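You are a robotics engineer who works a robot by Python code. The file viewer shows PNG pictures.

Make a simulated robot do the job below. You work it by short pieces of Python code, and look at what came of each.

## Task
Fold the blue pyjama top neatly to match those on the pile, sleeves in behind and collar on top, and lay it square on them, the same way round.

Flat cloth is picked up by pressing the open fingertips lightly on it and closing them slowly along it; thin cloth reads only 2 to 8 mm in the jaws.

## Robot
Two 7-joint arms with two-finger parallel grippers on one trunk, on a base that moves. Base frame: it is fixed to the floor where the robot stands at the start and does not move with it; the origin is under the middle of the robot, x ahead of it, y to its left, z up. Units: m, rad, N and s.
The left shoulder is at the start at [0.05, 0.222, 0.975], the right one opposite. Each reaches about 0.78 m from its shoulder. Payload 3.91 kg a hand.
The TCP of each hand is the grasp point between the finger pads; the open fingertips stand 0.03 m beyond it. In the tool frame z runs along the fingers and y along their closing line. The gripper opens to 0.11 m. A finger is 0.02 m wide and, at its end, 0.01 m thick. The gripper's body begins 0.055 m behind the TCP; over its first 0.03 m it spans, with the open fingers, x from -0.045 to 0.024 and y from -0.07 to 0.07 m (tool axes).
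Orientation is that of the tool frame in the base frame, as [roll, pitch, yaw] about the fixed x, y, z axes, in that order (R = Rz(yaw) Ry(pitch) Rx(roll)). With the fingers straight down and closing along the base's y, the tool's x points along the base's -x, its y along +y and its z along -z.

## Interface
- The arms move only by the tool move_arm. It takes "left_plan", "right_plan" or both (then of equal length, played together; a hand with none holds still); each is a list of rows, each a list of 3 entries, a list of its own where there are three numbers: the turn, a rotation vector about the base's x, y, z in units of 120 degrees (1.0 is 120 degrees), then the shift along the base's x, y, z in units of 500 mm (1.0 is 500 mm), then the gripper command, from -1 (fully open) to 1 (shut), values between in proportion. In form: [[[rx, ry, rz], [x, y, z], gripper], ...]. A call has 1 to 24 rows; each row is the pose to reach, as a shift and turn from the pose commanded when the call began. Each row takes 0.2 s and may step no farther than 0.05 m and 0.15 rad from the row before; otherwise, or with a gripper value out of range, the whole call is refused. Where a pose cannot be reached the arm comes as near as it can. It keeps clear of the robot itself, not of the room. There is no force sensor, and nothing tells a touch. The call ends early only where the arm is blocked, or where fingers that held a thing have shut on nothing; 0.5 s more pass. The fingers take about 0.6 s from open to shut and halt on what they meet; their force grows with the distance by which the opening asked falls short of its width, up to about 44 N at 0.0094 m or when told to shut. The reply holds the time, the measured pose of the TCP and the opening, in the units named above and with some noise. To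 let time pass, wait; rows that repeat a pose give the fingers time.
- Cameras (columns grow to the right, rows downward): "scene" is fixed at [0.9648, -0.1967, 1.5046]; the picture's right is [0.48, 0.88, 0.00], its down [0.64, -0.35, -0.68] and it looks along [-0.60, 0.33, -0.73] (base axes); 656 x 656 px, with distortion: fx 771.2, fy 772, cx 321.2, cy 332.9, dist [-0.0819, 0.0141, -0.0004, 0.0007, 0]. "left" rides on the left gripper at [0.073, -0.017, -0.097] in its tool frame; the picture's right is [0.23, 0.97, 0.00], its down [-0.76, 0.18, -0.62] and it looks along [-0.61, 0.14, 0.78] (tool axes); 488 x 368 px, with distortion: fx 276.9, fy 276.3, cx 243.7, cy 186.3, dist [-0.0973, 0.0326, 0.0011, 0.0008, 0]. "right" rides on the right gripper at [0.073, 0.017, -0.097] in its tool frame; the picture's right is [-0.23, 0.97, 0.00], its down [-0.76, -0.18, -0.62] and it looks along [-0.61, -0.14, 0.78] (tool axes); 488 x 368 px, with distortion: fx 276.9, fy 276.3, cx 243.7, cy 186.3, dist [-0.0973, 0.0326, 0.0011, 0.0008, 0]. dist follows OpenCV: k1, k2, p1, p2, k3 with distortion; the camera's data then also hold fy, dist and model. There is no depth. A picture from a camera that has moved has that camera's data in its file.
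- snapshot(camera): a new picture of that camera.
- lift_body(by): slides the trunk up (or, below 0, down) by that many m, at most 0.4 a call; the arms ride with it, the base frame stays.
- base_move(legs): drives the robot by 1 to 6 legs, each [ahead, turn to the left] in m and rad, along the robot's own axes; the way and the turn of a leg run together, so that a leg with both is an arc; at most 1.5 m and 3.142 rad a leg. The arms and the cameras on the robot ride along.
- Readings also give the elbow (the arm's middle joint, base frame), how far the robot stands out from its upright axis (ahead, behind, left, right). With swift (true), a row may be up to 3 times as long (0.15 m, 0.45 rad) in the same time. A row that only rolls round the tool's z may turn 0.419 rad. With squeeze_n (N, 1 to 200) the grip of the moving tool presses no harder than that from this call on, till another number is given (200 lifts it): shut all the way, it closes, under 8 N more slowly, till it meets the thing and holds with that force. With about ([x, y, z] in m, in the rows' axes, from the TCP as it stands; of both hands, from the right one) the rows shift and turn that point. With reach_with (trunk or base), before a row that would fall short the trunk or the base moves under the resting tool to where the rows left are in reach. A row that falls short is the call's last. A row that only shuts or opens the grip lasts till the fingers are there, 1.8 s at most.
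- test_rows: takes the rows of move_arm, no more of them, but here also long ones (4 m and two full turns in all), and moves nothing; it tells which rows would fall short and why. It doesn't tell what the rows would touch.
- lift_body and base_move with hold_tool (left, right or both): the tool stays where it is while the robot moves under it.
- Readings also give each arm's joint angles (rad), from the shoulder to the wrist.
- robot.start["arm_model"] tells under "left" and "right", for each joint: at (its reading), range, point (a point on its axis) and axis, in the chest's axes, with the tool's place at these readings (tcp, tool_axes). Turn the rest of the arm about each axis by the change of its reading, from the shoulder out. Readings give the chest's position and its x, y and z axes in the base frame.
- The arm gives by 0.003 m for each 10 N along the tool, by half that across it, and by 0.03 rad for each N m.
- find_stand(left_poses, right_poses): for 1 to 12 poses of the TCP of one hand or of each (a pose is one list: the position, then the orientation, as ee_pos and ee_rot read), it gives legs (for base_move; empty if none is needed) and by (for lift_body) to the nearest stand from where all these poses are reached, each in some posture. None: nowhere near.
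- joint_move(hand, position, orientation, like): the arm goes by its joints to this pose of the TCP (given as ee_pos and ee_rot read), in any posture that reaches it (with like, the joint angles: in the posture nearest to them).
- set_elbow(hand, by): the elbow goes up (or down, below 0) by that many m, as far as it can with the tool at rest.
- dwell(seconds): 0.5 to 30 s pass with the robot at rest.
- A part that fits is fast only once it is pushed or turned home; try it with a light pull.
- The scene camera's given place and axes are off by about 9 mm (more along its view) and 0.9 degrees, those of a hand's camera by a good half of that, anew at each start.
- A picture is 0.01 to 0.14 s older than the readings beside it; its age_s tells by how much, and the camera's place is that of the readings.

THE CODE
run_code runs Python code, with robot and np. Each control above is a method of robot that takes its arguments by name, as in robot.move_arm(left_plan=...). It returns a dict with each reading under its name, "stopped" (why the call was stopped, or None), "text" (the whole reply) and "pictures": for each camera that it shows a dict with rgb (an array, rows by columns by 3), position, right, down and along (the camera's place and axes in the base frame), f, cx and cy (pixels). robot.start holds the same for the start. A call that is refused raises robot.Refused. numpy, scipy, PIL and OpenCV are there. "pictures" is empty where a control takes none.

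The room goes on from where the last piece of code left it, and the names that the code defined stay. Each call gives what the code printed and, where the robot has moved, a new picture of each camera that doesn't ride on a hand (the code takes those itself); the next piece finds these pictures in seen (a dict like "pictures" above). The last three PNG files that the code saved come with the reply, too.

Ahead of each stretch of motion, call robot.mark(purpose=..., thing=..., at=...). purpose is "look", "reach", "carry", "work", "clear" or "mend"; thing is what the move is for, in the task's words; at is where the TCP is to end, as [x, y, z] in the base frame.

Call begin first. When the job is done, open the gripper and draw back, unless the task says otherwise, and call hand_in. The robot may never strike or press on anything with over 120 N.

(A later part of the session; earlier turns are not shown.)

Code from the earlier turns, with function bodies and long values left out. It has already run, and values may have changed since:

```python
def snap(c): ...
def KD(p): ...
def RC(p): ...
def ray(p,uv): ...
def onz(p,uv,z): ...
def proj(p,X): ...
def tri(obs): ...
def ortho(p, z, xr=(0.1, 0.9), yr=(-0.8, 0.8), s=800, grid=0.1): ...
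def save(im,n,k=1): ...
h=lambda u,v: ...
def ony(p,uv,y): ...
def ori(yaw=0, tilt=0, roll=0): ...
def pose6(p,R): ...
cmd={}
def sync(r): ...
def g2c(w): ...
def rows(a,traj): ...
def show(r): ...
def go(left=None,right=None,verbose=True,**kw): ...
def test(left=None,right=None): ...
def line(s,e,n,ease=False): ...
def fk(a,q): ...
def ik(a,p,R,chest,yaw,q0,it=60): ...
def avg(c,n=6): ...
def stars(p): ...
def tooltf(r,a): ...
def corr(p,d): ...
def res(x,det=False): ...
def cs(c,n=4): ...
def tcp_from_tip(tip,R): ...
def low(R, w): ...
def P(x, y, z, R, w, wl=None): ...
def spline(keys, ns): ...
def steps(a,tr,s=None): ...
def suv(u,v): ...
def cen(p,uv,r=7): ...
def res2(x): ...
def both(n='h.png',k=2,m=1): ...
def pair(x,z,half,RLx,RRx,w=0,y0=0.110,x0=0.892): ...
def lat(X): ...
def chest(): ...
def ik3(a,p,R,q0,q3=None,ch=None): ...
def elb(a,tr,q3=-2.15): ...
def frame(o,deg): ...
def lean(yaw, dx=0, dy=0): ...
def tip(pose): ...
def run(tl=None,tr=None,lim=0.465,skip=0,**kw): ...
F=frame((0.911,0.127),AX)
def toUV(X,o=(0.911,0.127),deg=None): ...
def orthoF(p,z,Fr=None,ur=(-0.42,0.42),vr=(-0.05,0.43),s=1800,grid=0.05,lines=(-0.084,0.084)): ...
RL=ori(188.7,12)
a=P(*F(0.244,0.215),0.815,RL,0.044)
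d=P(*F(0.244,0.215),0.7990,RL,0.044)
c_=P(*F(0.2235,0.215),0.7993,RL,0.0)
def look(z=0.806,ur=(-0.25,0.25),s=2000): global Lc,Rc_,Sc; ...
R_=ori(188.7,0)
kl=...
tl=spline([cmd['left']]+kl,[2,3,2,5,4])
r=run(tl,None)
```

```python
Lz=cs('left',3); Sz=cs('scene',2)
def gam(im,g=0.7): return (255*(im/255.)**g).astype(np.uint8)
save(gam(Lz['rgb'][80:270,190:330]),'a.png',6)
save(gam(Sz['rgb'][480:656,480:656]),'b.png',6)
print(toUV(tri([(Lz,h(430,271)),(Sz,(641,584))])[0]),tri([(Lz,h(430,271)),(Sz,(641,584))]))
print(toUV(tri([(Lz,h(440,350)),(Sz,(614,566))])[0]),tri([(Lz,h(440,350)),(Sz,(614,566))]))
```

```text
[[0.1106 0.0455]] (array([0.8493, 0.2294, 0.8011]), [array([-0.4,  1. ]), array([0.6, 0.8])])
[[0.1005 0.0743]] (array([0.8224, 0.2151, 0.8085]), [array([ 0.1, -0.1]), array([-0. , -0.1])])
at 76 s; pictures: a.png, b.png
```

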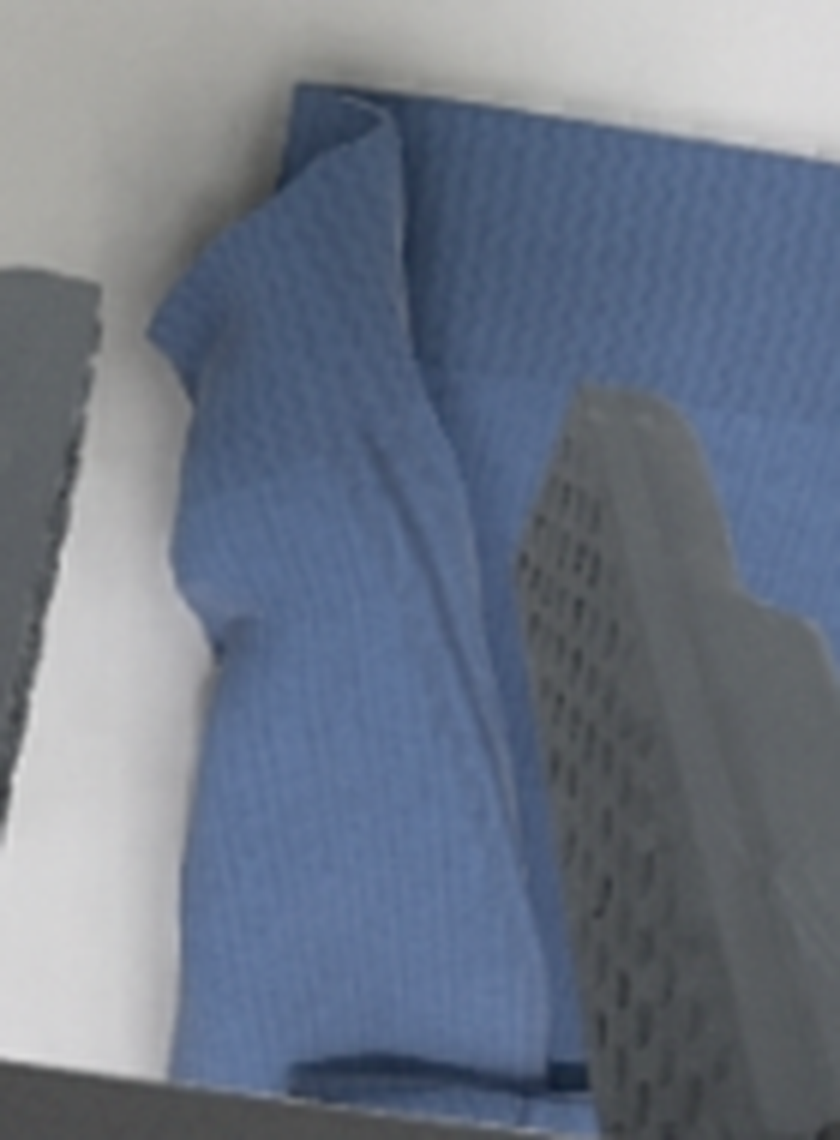

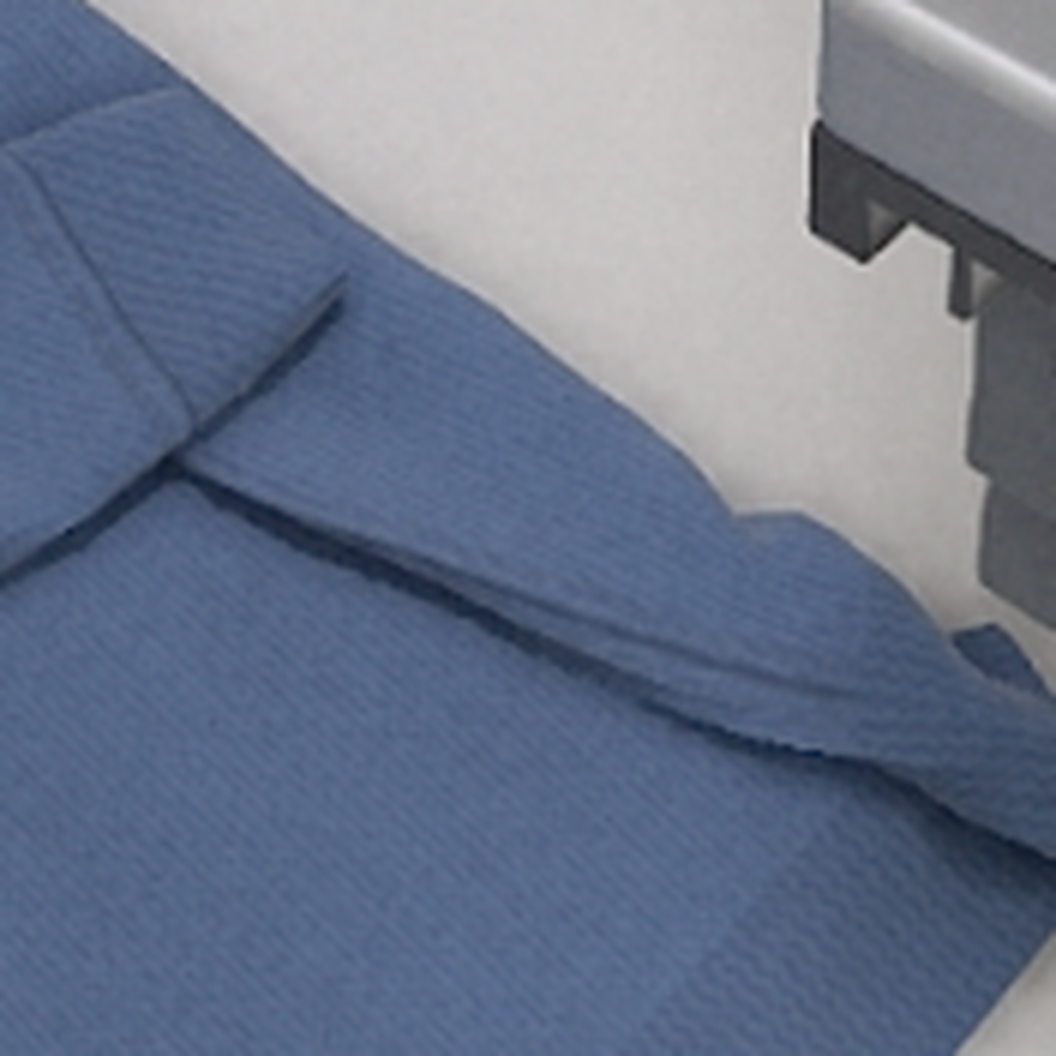

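```python
R_=ori(192,-15)
a=P(*F(0.084,0.034),0.822,R_,0.032); d=P(*F(0.084,0.034),0.8035,R_,0.032); c_=P(*F(0.080,0.034),0.8035,R_,0.0)
tl=spline([cmd['left'],a,d],[3,2])+line(d,c_,5)
robot.mark(purpose='reach',thing='left-hand hem corner of the blue pyjama top',at=list(map(float,tl[-1][0])))
r=run(tl,None)
if r: _=both()
```

```text
left pos [0.858  0.1995 0.8344] err [ 0.0003  0.0002 -0.0007] roterr [ 0.001 -0.005  0.002] open 0.0041 elbow [0.562, 0.332, 1.056] q [1.89, 0.335, -2.035, 1.098, -1.34, 1.229, 0.852]
right pos [ 0.7523 -0.1599  0.949 ] err [-0.0003  0.0004 -0.001 ] roterr [-0.001 -0.003 -0.005] open 0.0427 elbow [0.535, -0.35, 1.129] q [2.257, 0.6, -2.075, 1.457, -1.019, 1.569, 0.625]
t 78.7 stopped None chest [0.2568, 0.0085, 0.9742] base [0.2581, 0.0088, 0.064] out [0.68, 0.29, 0.38, 0.45]
at 79 s; pictures: scene, h.png
```

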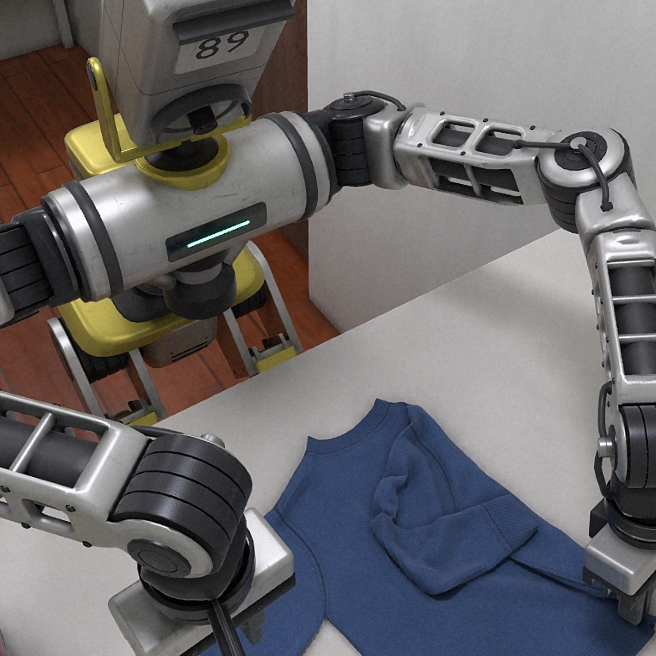

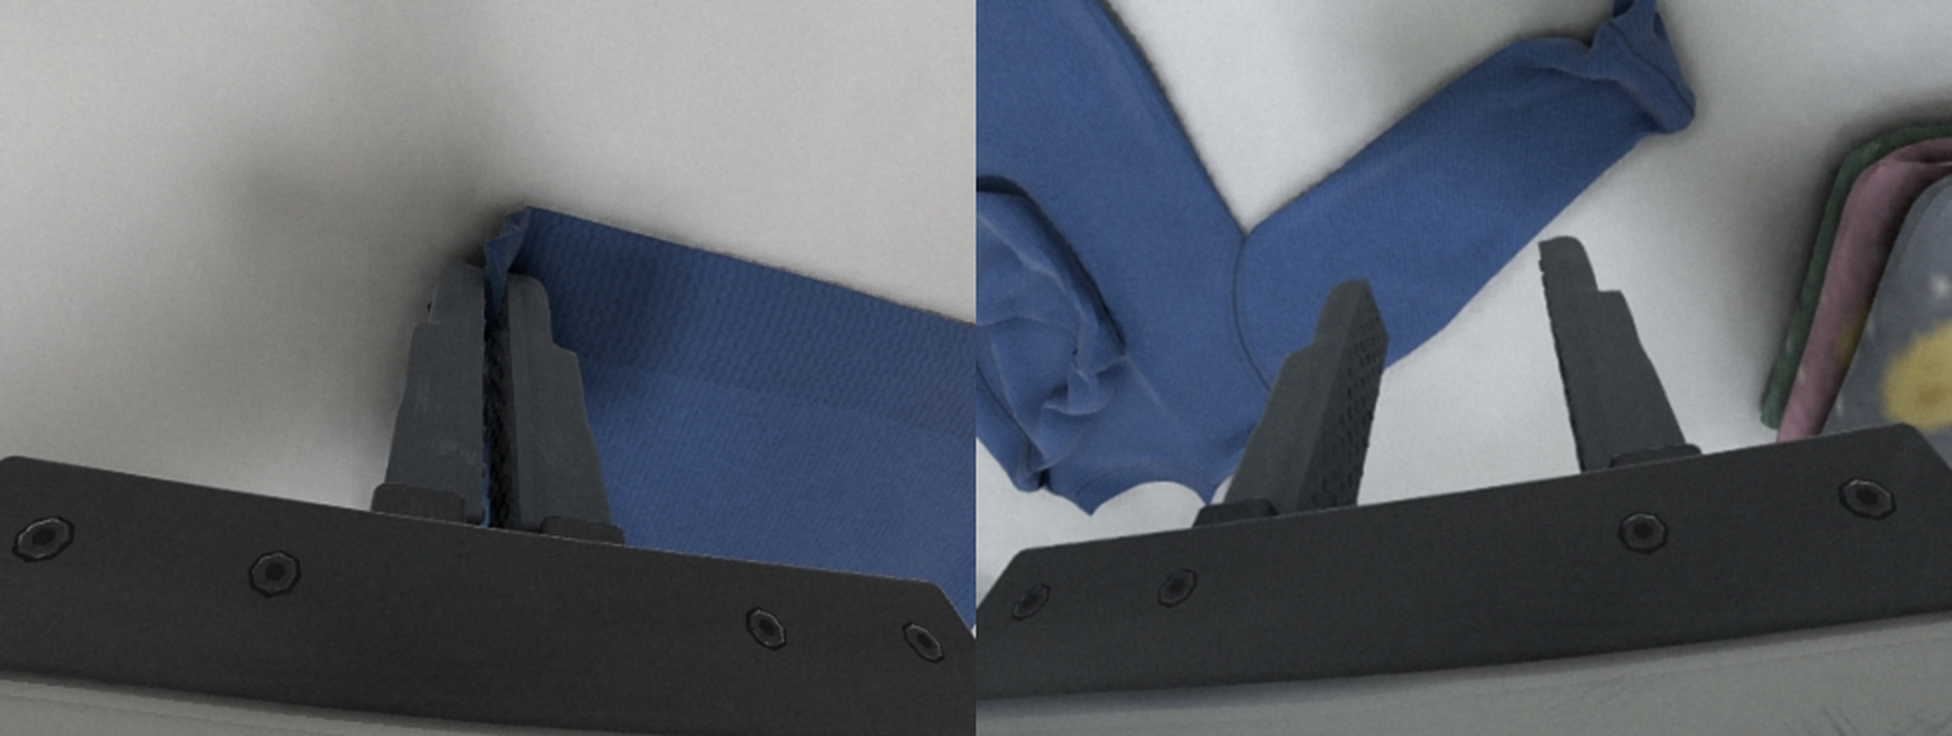

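```python
kl=[P(*F(0.070,0.033),0.812,R_,0.0),P(*F(0.052,0.033),0.8085,R_,0.022),P(*F(0.020,0.033),0.8075,R_,0.034),P(*F(0.012,0.033),0.85,R_,0.036),P(*F(0.17,0.06),0.96,lean(189,10,-14),0.04)]
tl=spline([cmd['left']]+kl,[2,3,3,2,7])
robot.mark(purpose='work',thing='fold the left-hand hem corner of the blue pyjama top in',at=list(map(float,tl[-1][0])))
r=run(tl,None)
if r: look()
```

```text
left pos [0.8211 0.293  0.9973] err [ 0.0003 -0.0002 -0.0006] roterr [-0.    -0.001  0.003] open 0.0403 elbow [0.517, 0.389, 1.094] q [2.061, 0.557, -1.815, 0.885, -1.073, 1.613, 0.445]
right pos [ 0.7525 -0.1602  0.9488] err [-0.0001  0.0001 -0.0012] roterr [ 0.001 -0.003 -0.005] open 0.0427 elbow [0.535, -0.35, 1.129] q [2.257, 0.6, -2.075, 1.457, -1.019, 1.567, 0.627]
t 82.5 stopped None chest [0.257, 0.0084, 0.9745] base [0.2581, 0.0087, 0.064] out [0.66, 0.29, 0.43, 0.45]
at 82 s; pictures: scene, h.png, o.png, o2.png
```

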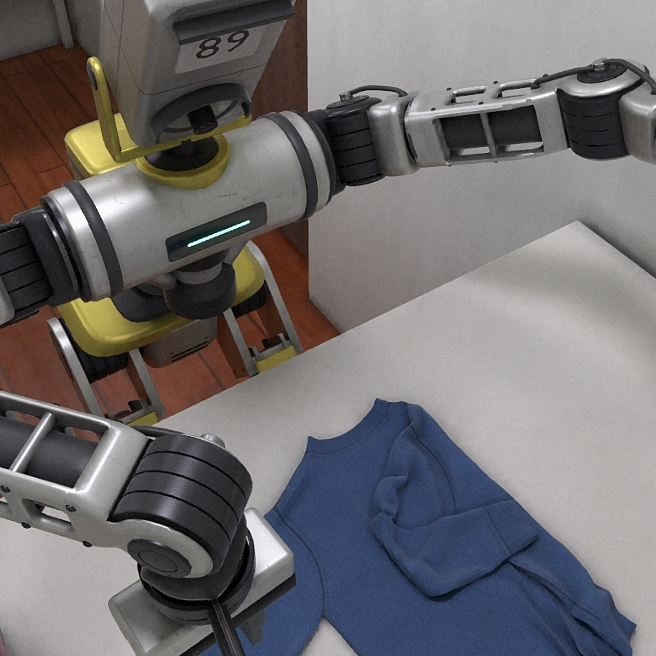

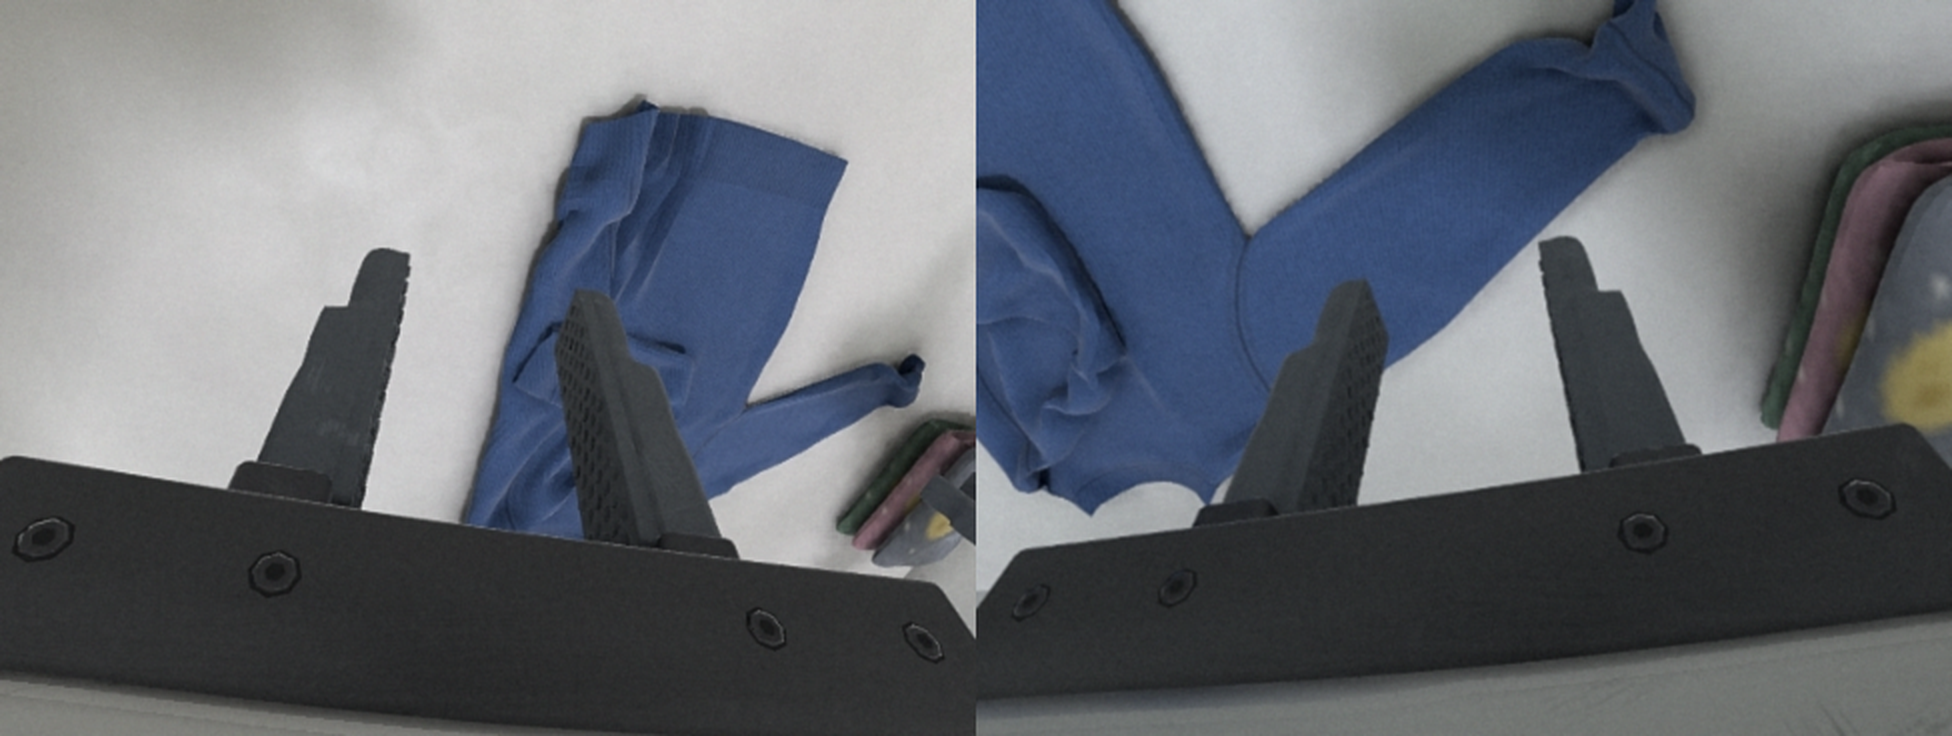

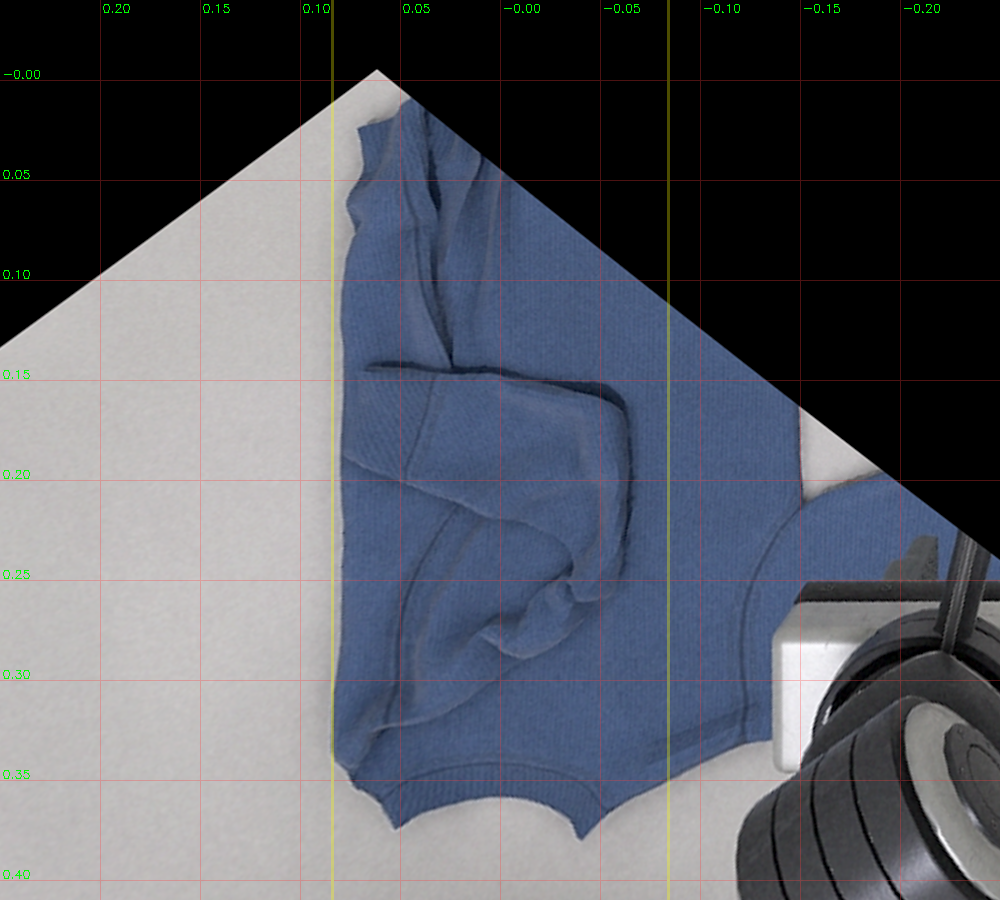

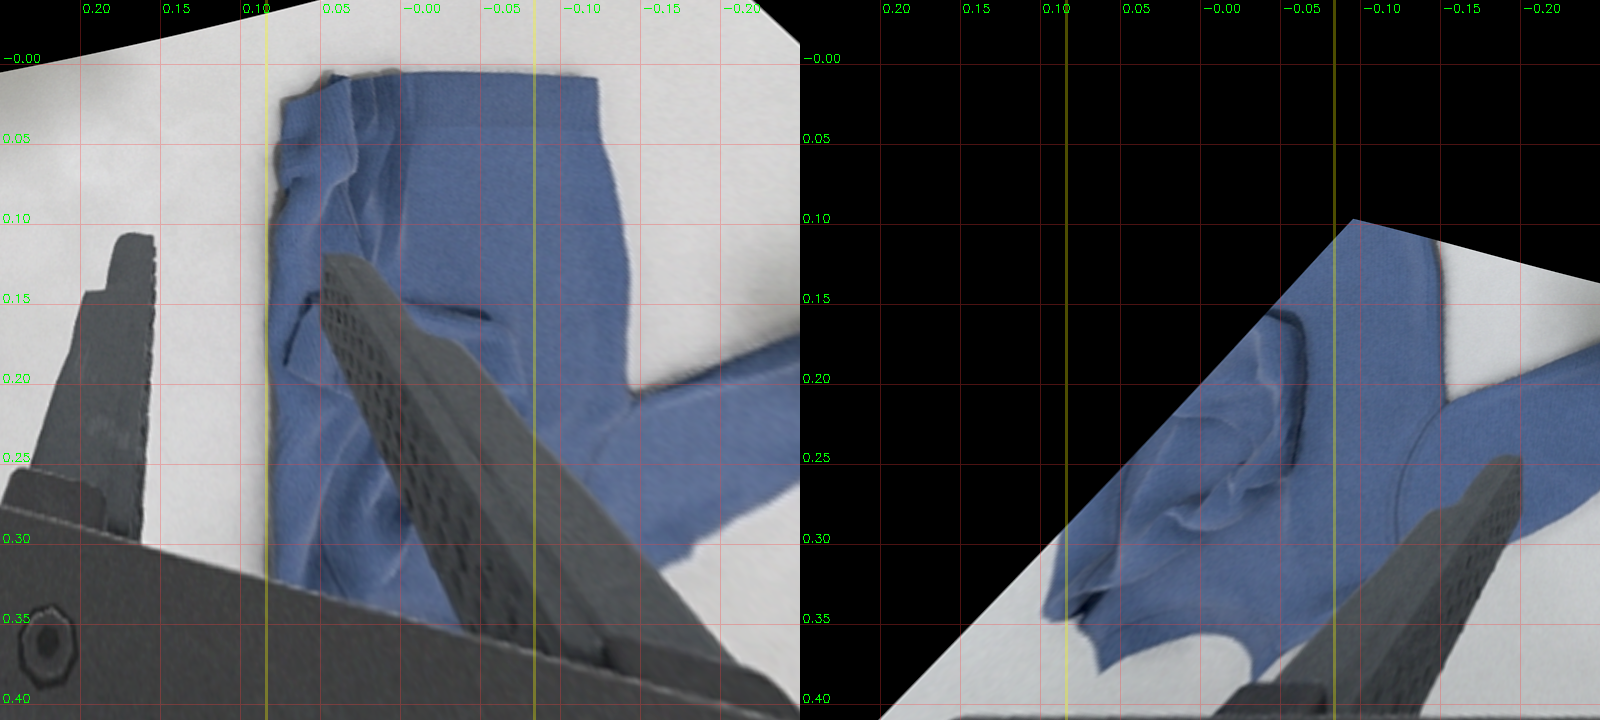

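```python
RR=ori(-171.3,0)
a=P(*F(-0.244,0.220),0.815,RR,0.044); d=P(*F(-0.244,0.220),0.7998,RR,0.044); c_=P(*F(-0.2235,0.220),0.8,RR,0.0)
tr=spline([cmd['right'],a,d],[4,2])+[d]+line(d,c_,7)
robot.mark(purpose='reach',thing='right-hand sleeve of the blue pyjama top',at=list(map(float,tr[-1][0])))
r=run(None,tr)
if r: _=both()
```

```text
left pos [0.8208 0.293  0.9973] err [-0.     -0.0002 -0.0006] roterr [ 0.004 -0.001  0.005] open 0.0403 elbow [0.517, 0.389, 1.094] q [2.061, 0.555, -1.817, 0.885, -1.075, 1.613, 0.447]
right pos [ 0.7281 -0.127   0.8324] err [0.0008 0.0002 0.0024] roterr [-0.005 -0.004  0.003] open 0.0029 elbow [0.557, -0.346, 1.098] q [2.112, 0.588, -2.159, 1.695, -1.15, 1.279, 0.822]
t 85.6 stopped None chest [0.2566, 0.0086, 0.9747] base [0.2581, 0.0087, 0.064] out [0.66, 0.29, 0.43, 0.45]
at 86 s; pictures: scene, h.png
```

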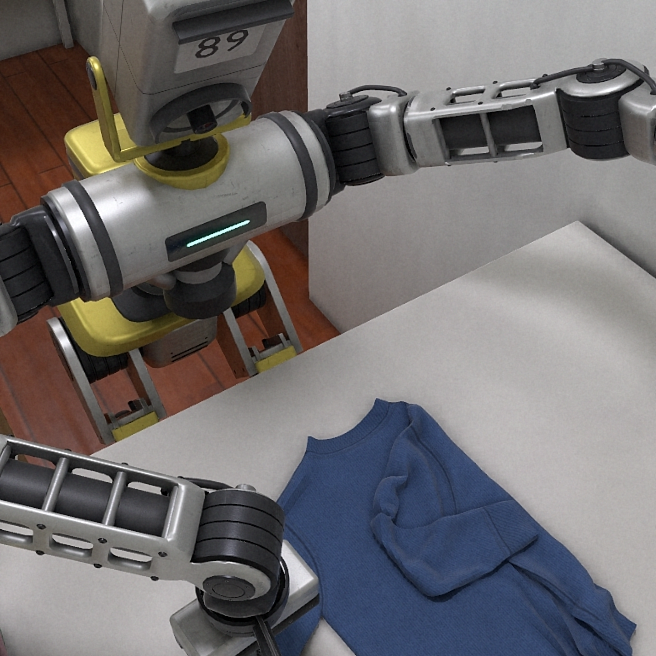

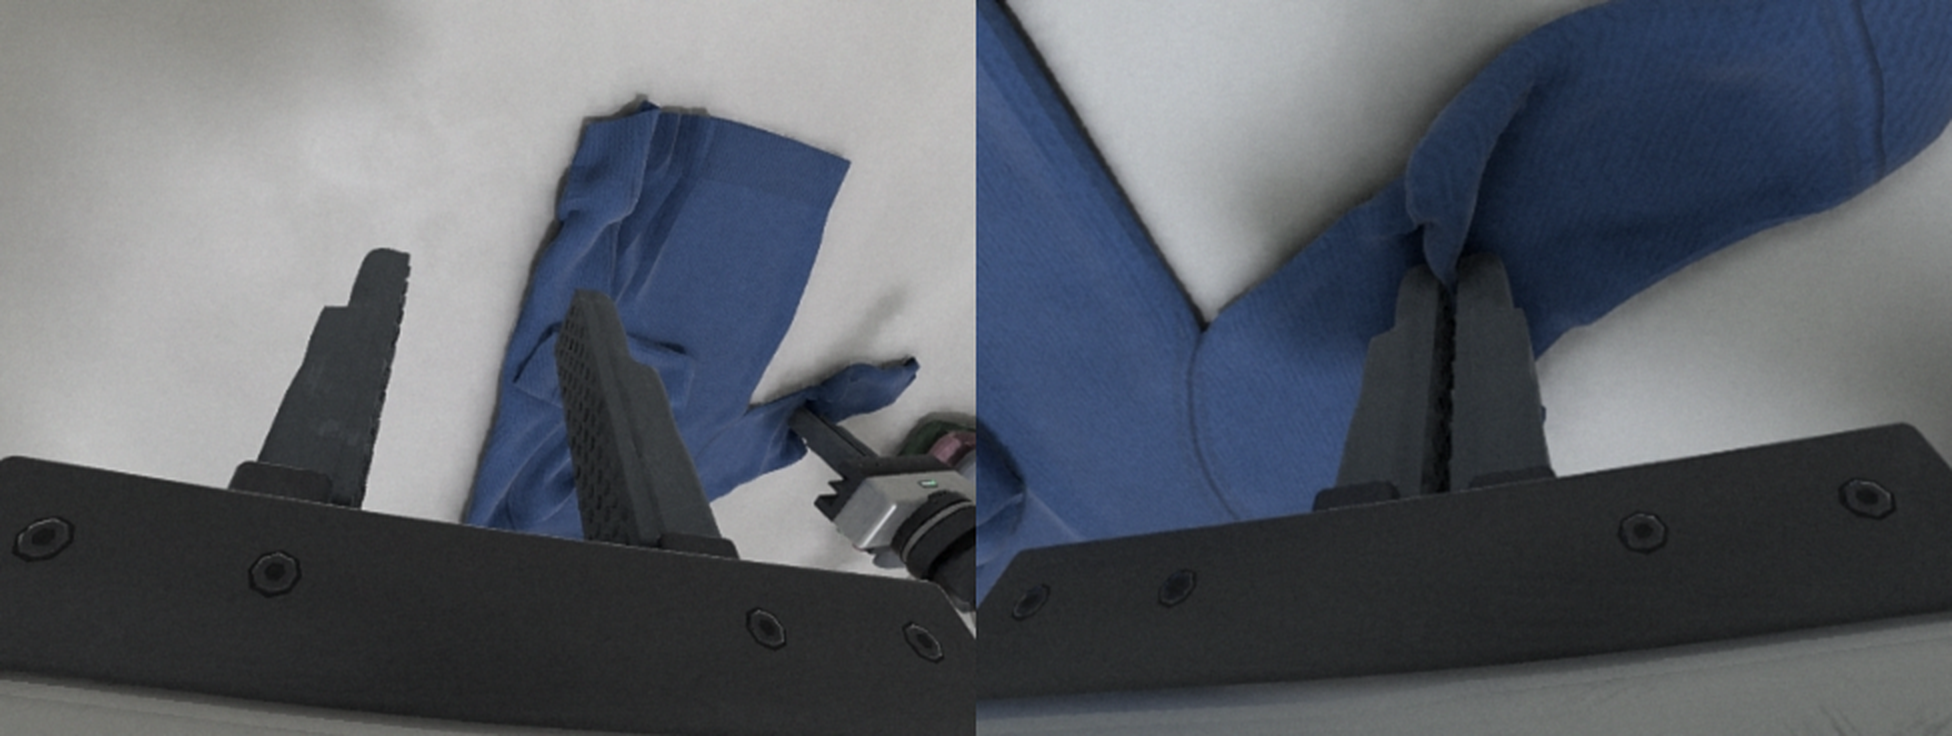

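```python
kr=[P(*F(-0.205,0.217),0.85,ori(-169,0),0),P(*F(-0.157,0.208),0.900,ori(-164,0),0),P(*F(-0.092,0.198),0.918,ori(-157,0),0),P(*F(-0.03,0.203),0.895,ori(-150,0),0),P(*F(0.010,0.215),0.858,ori(-148,0),0),P(*F(0.029,0.224),0.829,ori(-148,0),0)]
tr=spline([cmd['right']]+kr,[3,3,3,3,3,3])
robot.mark(purpose='work',thing='fold the right-hand side and sleeve of the blue pyjama top in',at=list(map(float,tr[-1][0])))
r=run(None,tr)
if r: look(0.808)
```

```text
left pos [0.8211 0.2929 0.9971] err [ 0.0003 -0.0003 -0.0008] roterr [0.003 0.    0.005] open 0.0403 elbow [0.517, 0.389, 1.094] q [2.059, 0.557, -1.817, 0.887, -1.075, 1.613, 0.447]
right pos [0.6851 0.1215 0.8582] err [-0.0001 -0.0003 -0.0008] roterr [-0.003 -0.002 -0.001] open 0.0029 elbow [0.584, -0.144, 1.099] q [2.032, -0.101, -1.946, 1.255, -0.993, 1.356, 0.71]
t 89.7 stopped None chest [0.2569, 0.0085, 0.9751] base [0.2581, 0.0087, 0.064] out [0.66, 0.29, 0.43, 0.29]
at 91 s; pictures: scene, h.png, o.png, o2.png
```

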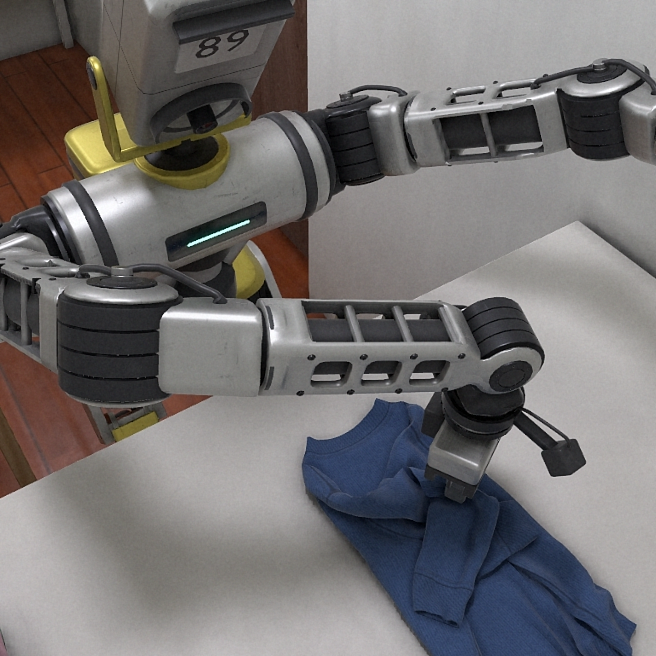

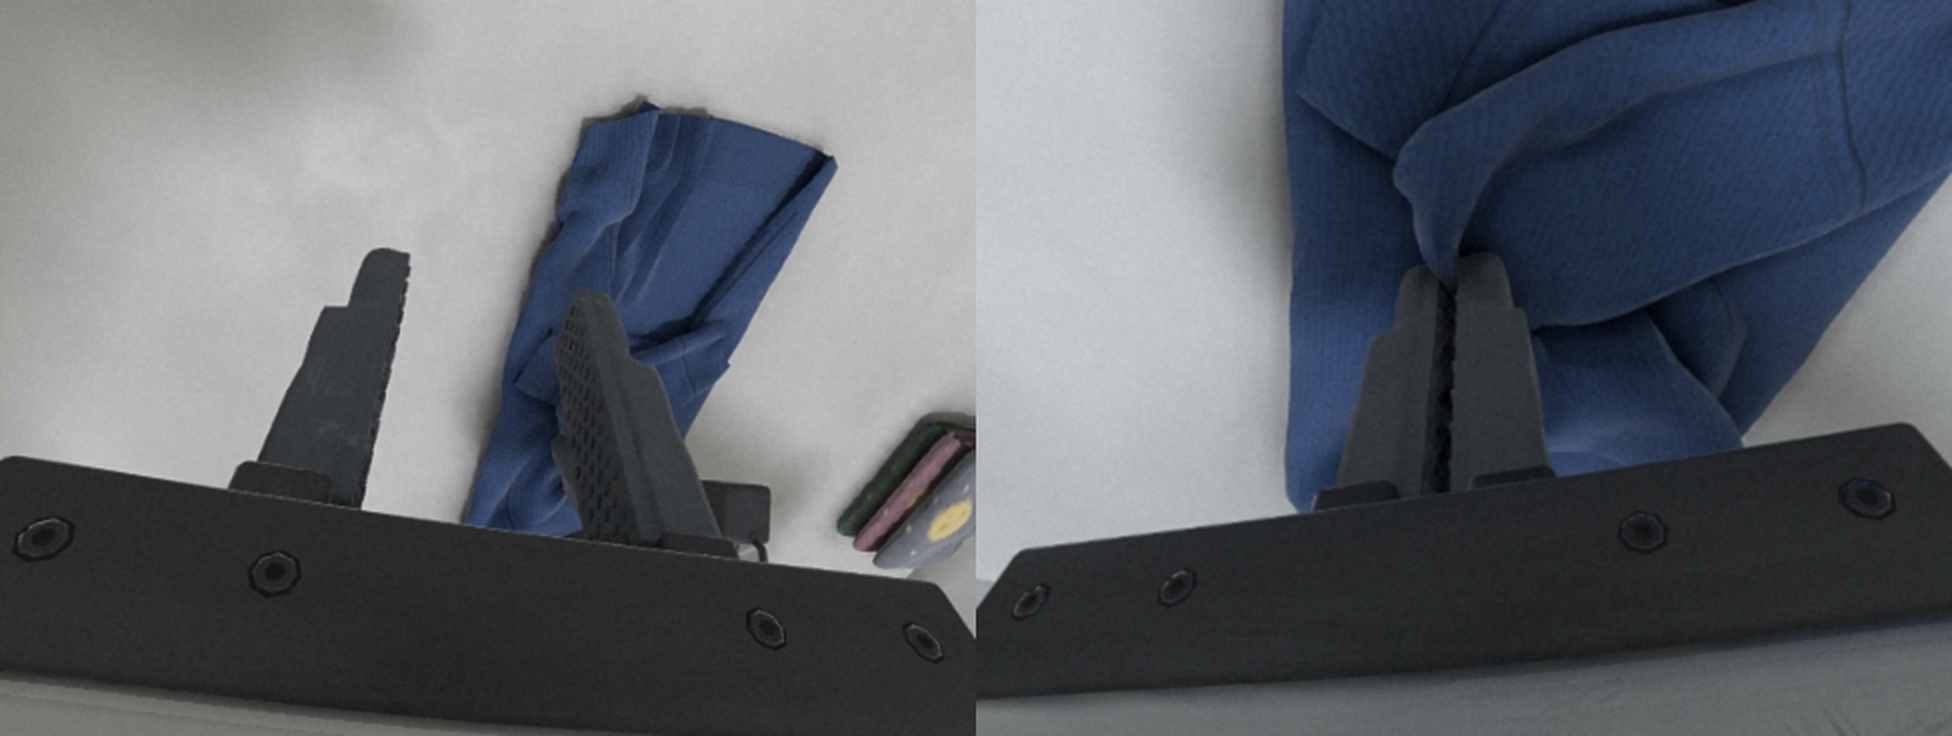

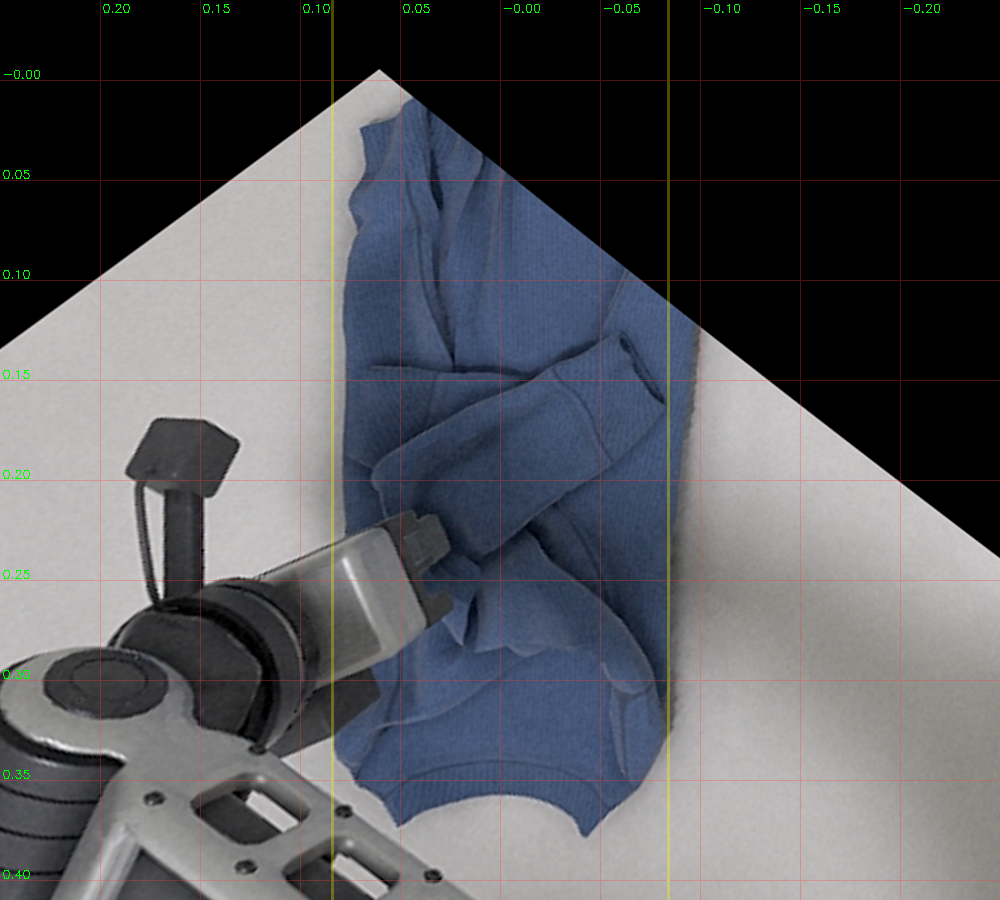

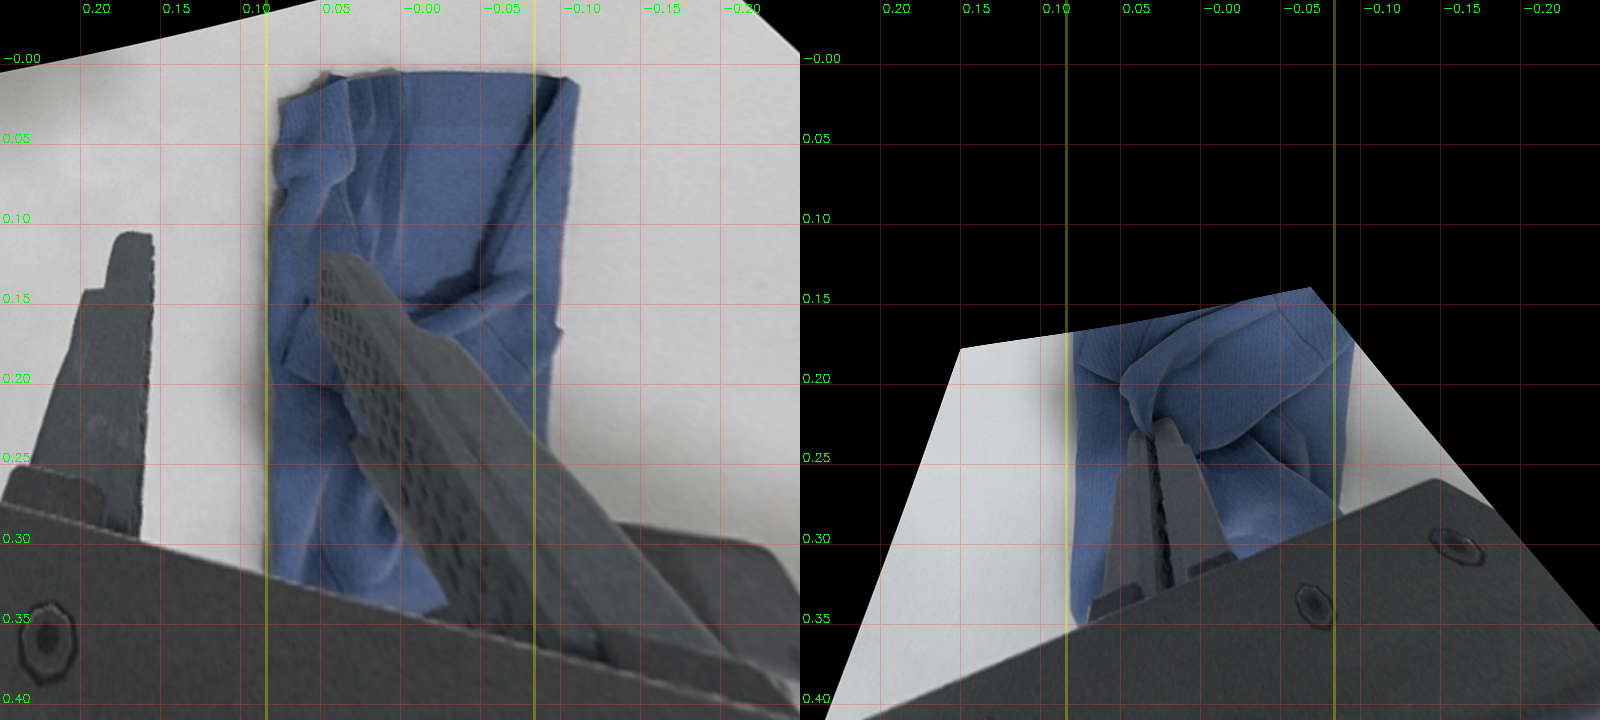

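```python
R_=ori(-148,0)
kr=[P(*F(0.036,0.227),0.820,R_,0),P(*F(0.046,0.231),0.820,R_,0.024),P(*F(0.053,0.234),0.855,R_,0.028),P(*F(-0.03,0.12),0.90,ori(-162,-12),0.032),P(*F(-0.095,0.035),0.875,ori(-175,-24),0.034)]
tr=spline([cmd['right']]+kr,[2,3,2,5,5])
robot.mark(purpose='reach',thing='right-hand hem corner of the blue pyjama top',at=list(map(float,tr[-1][0])))
r=run(None,tr)
if r: look(0.808)
```

```text
left pos [0.821  0.2929 0.9973] err [ 0.0002 -0.0003 -0.0006] roterr [ 0.004 -0.001  0.005] open 0.0403 elbow [0.517, 0.389, 1.094] q [2.061, 0.555, -1.817, 0.883, -1.075, 1.614, 0.447]
right pos [0.8791 0.0265 0.9054] err [ 0.0005 -0.0002 -0.0011] roterr [ 0.001  0.    -0.001] open 0.0343 elbow [0.592, -0.178, 1.095] q [2.021, 0.01, -2.112, 0.915, -1.187, 1.166, 0.798]
t 95.2 stopped None chest [0.2568, 0.0085, 0.9743] base [0.2581, 0.0088, 0.064] out [0.67, 0.29, 0.42, 0.29]
at 95 s; pictures: scene, h.png, o.png, o2.png
```

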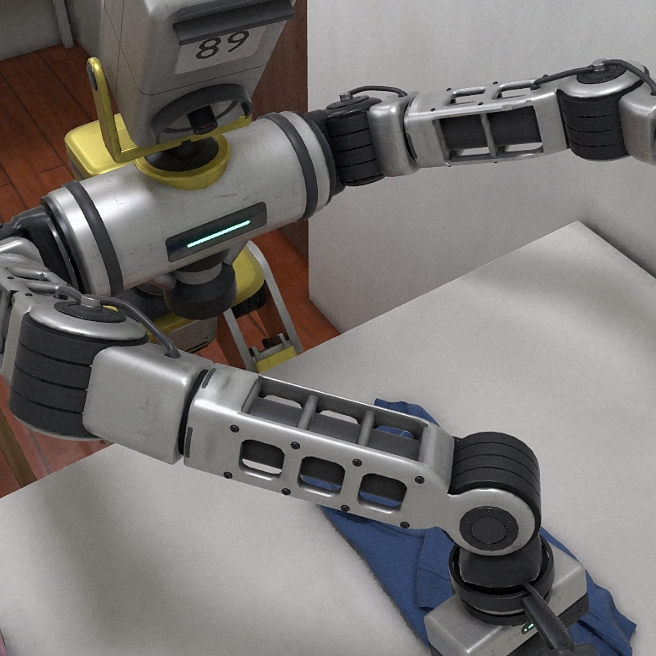

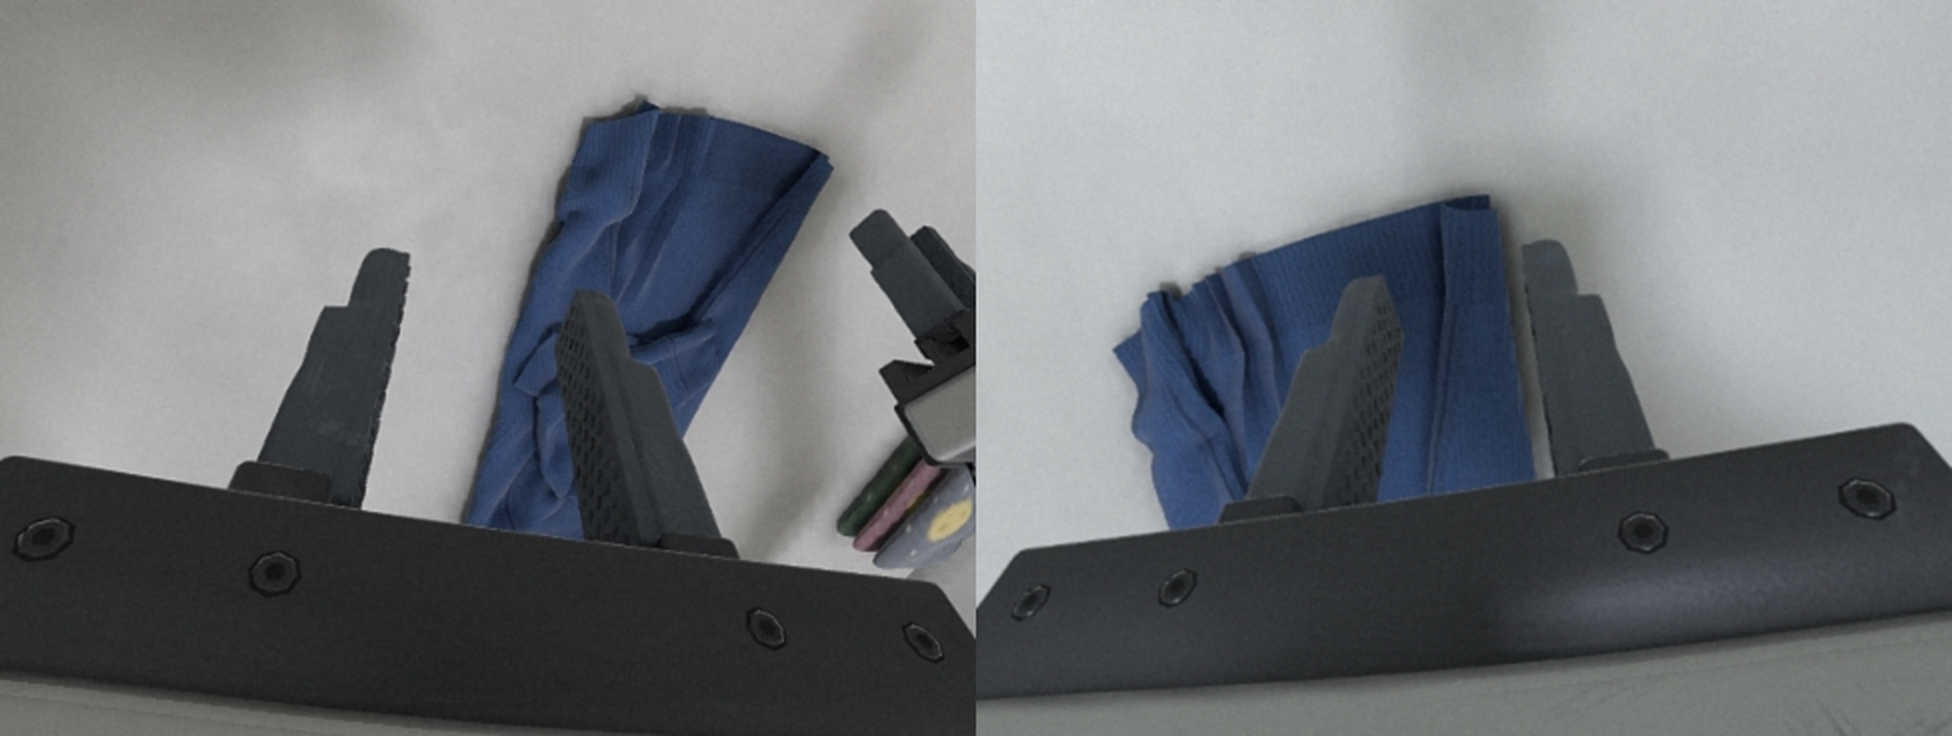

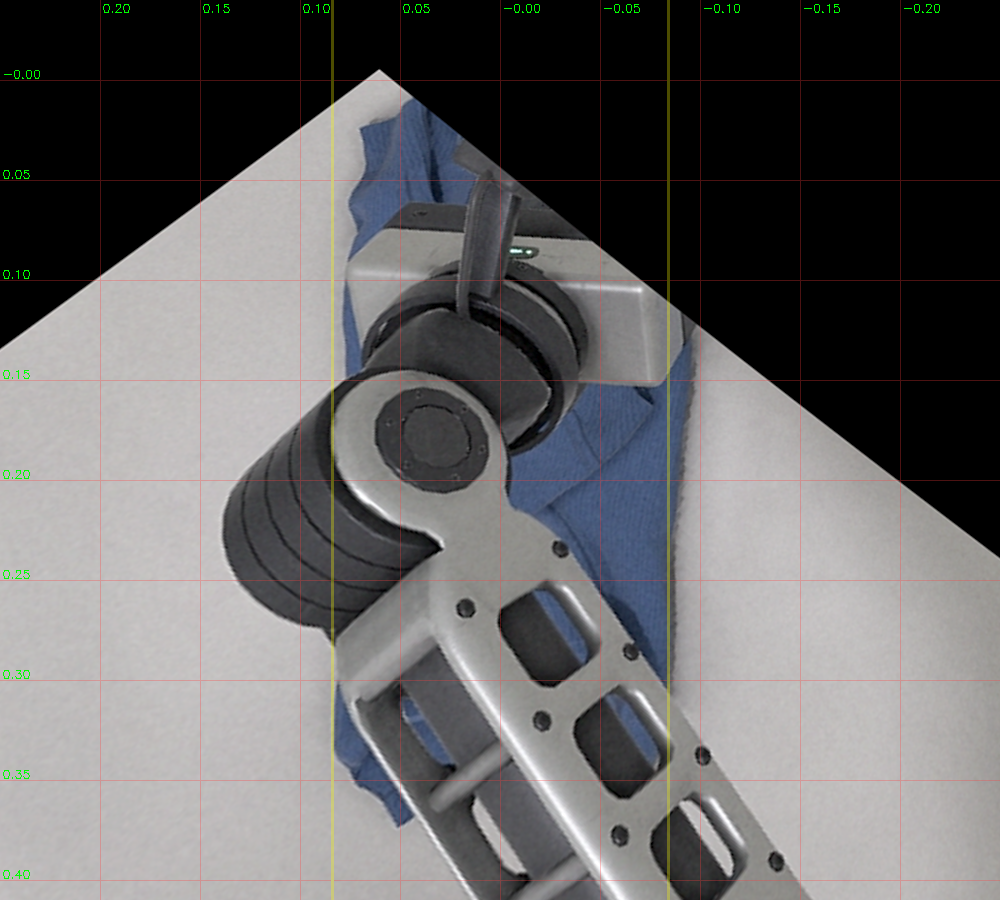

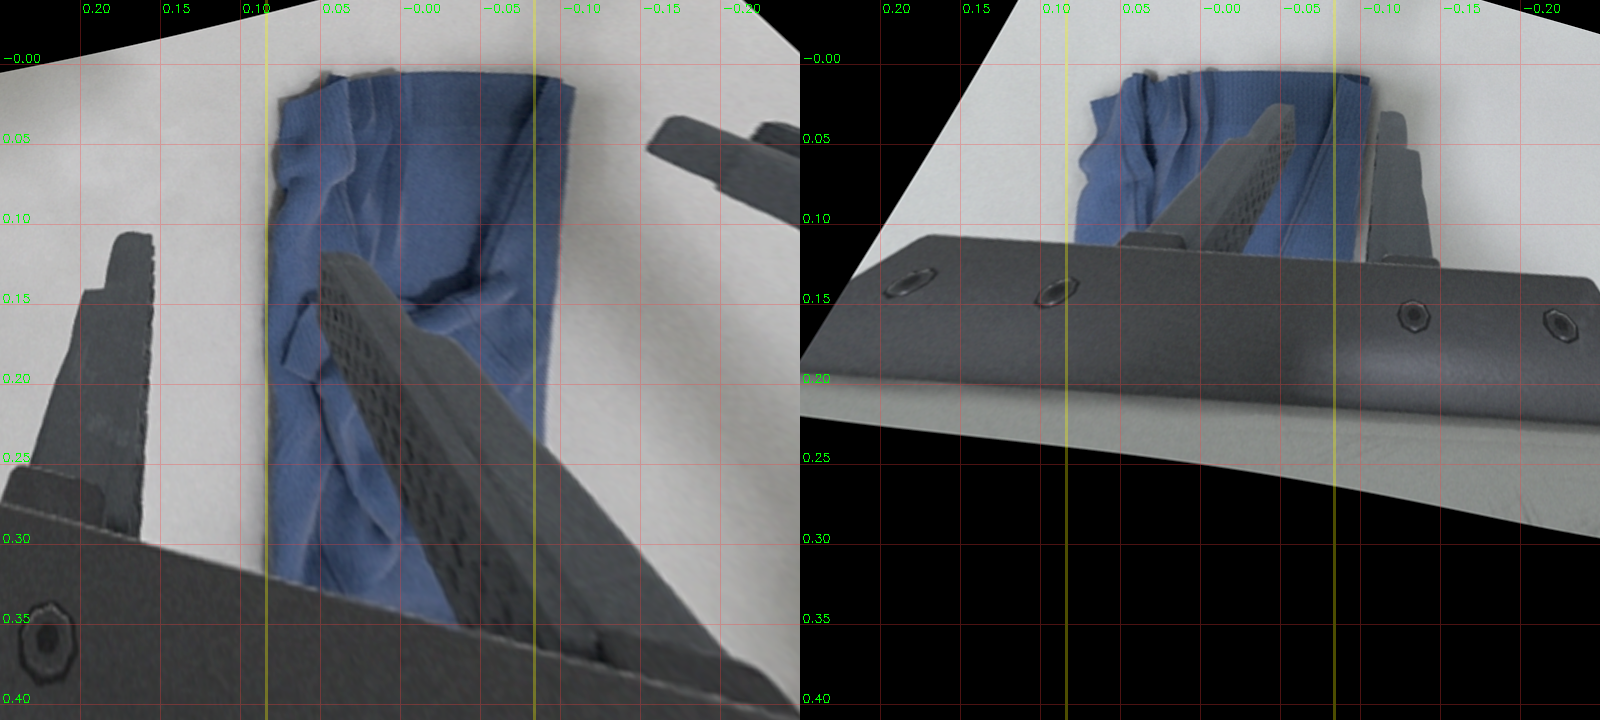

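```python
R_=ori(-174,-22)
a=P(*F(-0.093,0.036),0.822,R_,0.034); d=P(*F(-0.093,0.036),0.8032,R_,0.034); c_=P(*F(-0.099,0.036),0.8032,R_,0.0)
tr=spline([cmd['right'],a,d],[3,2])+line(d,c_,5)
robot.mark(purpose='reach',thing='right-hand hem corner of the blue pyjama top',at=list(map(float,tr[-1][0])))
r=run(None,tr)
if r: _=both()
```

```text
left pos [0.8211 0.293  0.9971] err [ 0.0003 -0.0002 -0.0008] roterr [0.004 0.    0.005] open 0.0403 elbow [0.517, 0.389, 1.094] q [2.061, 0.555, -1.817, 0.883, -1.075, 1.614, 0.447]
right pos [0.8795 0.0226 0.8343] err [ 0.0003  0.0001 -0.0005] roterr [-0.003 -0.002  0.002] open 0.0034 elbow [0.604, -0.182, 1.064] q [1.913, 0.023, -2.152, 0.96, -1.239, 1.066, 0.824]
t 97.6 stopped None chest [0.2568, 0.0086, 0.9743] base [0.2581, 0.0088, 0.064] out [0.67, 0.29, 0.43, 0.29]
at 98 s; pictures: scene, h.png
```

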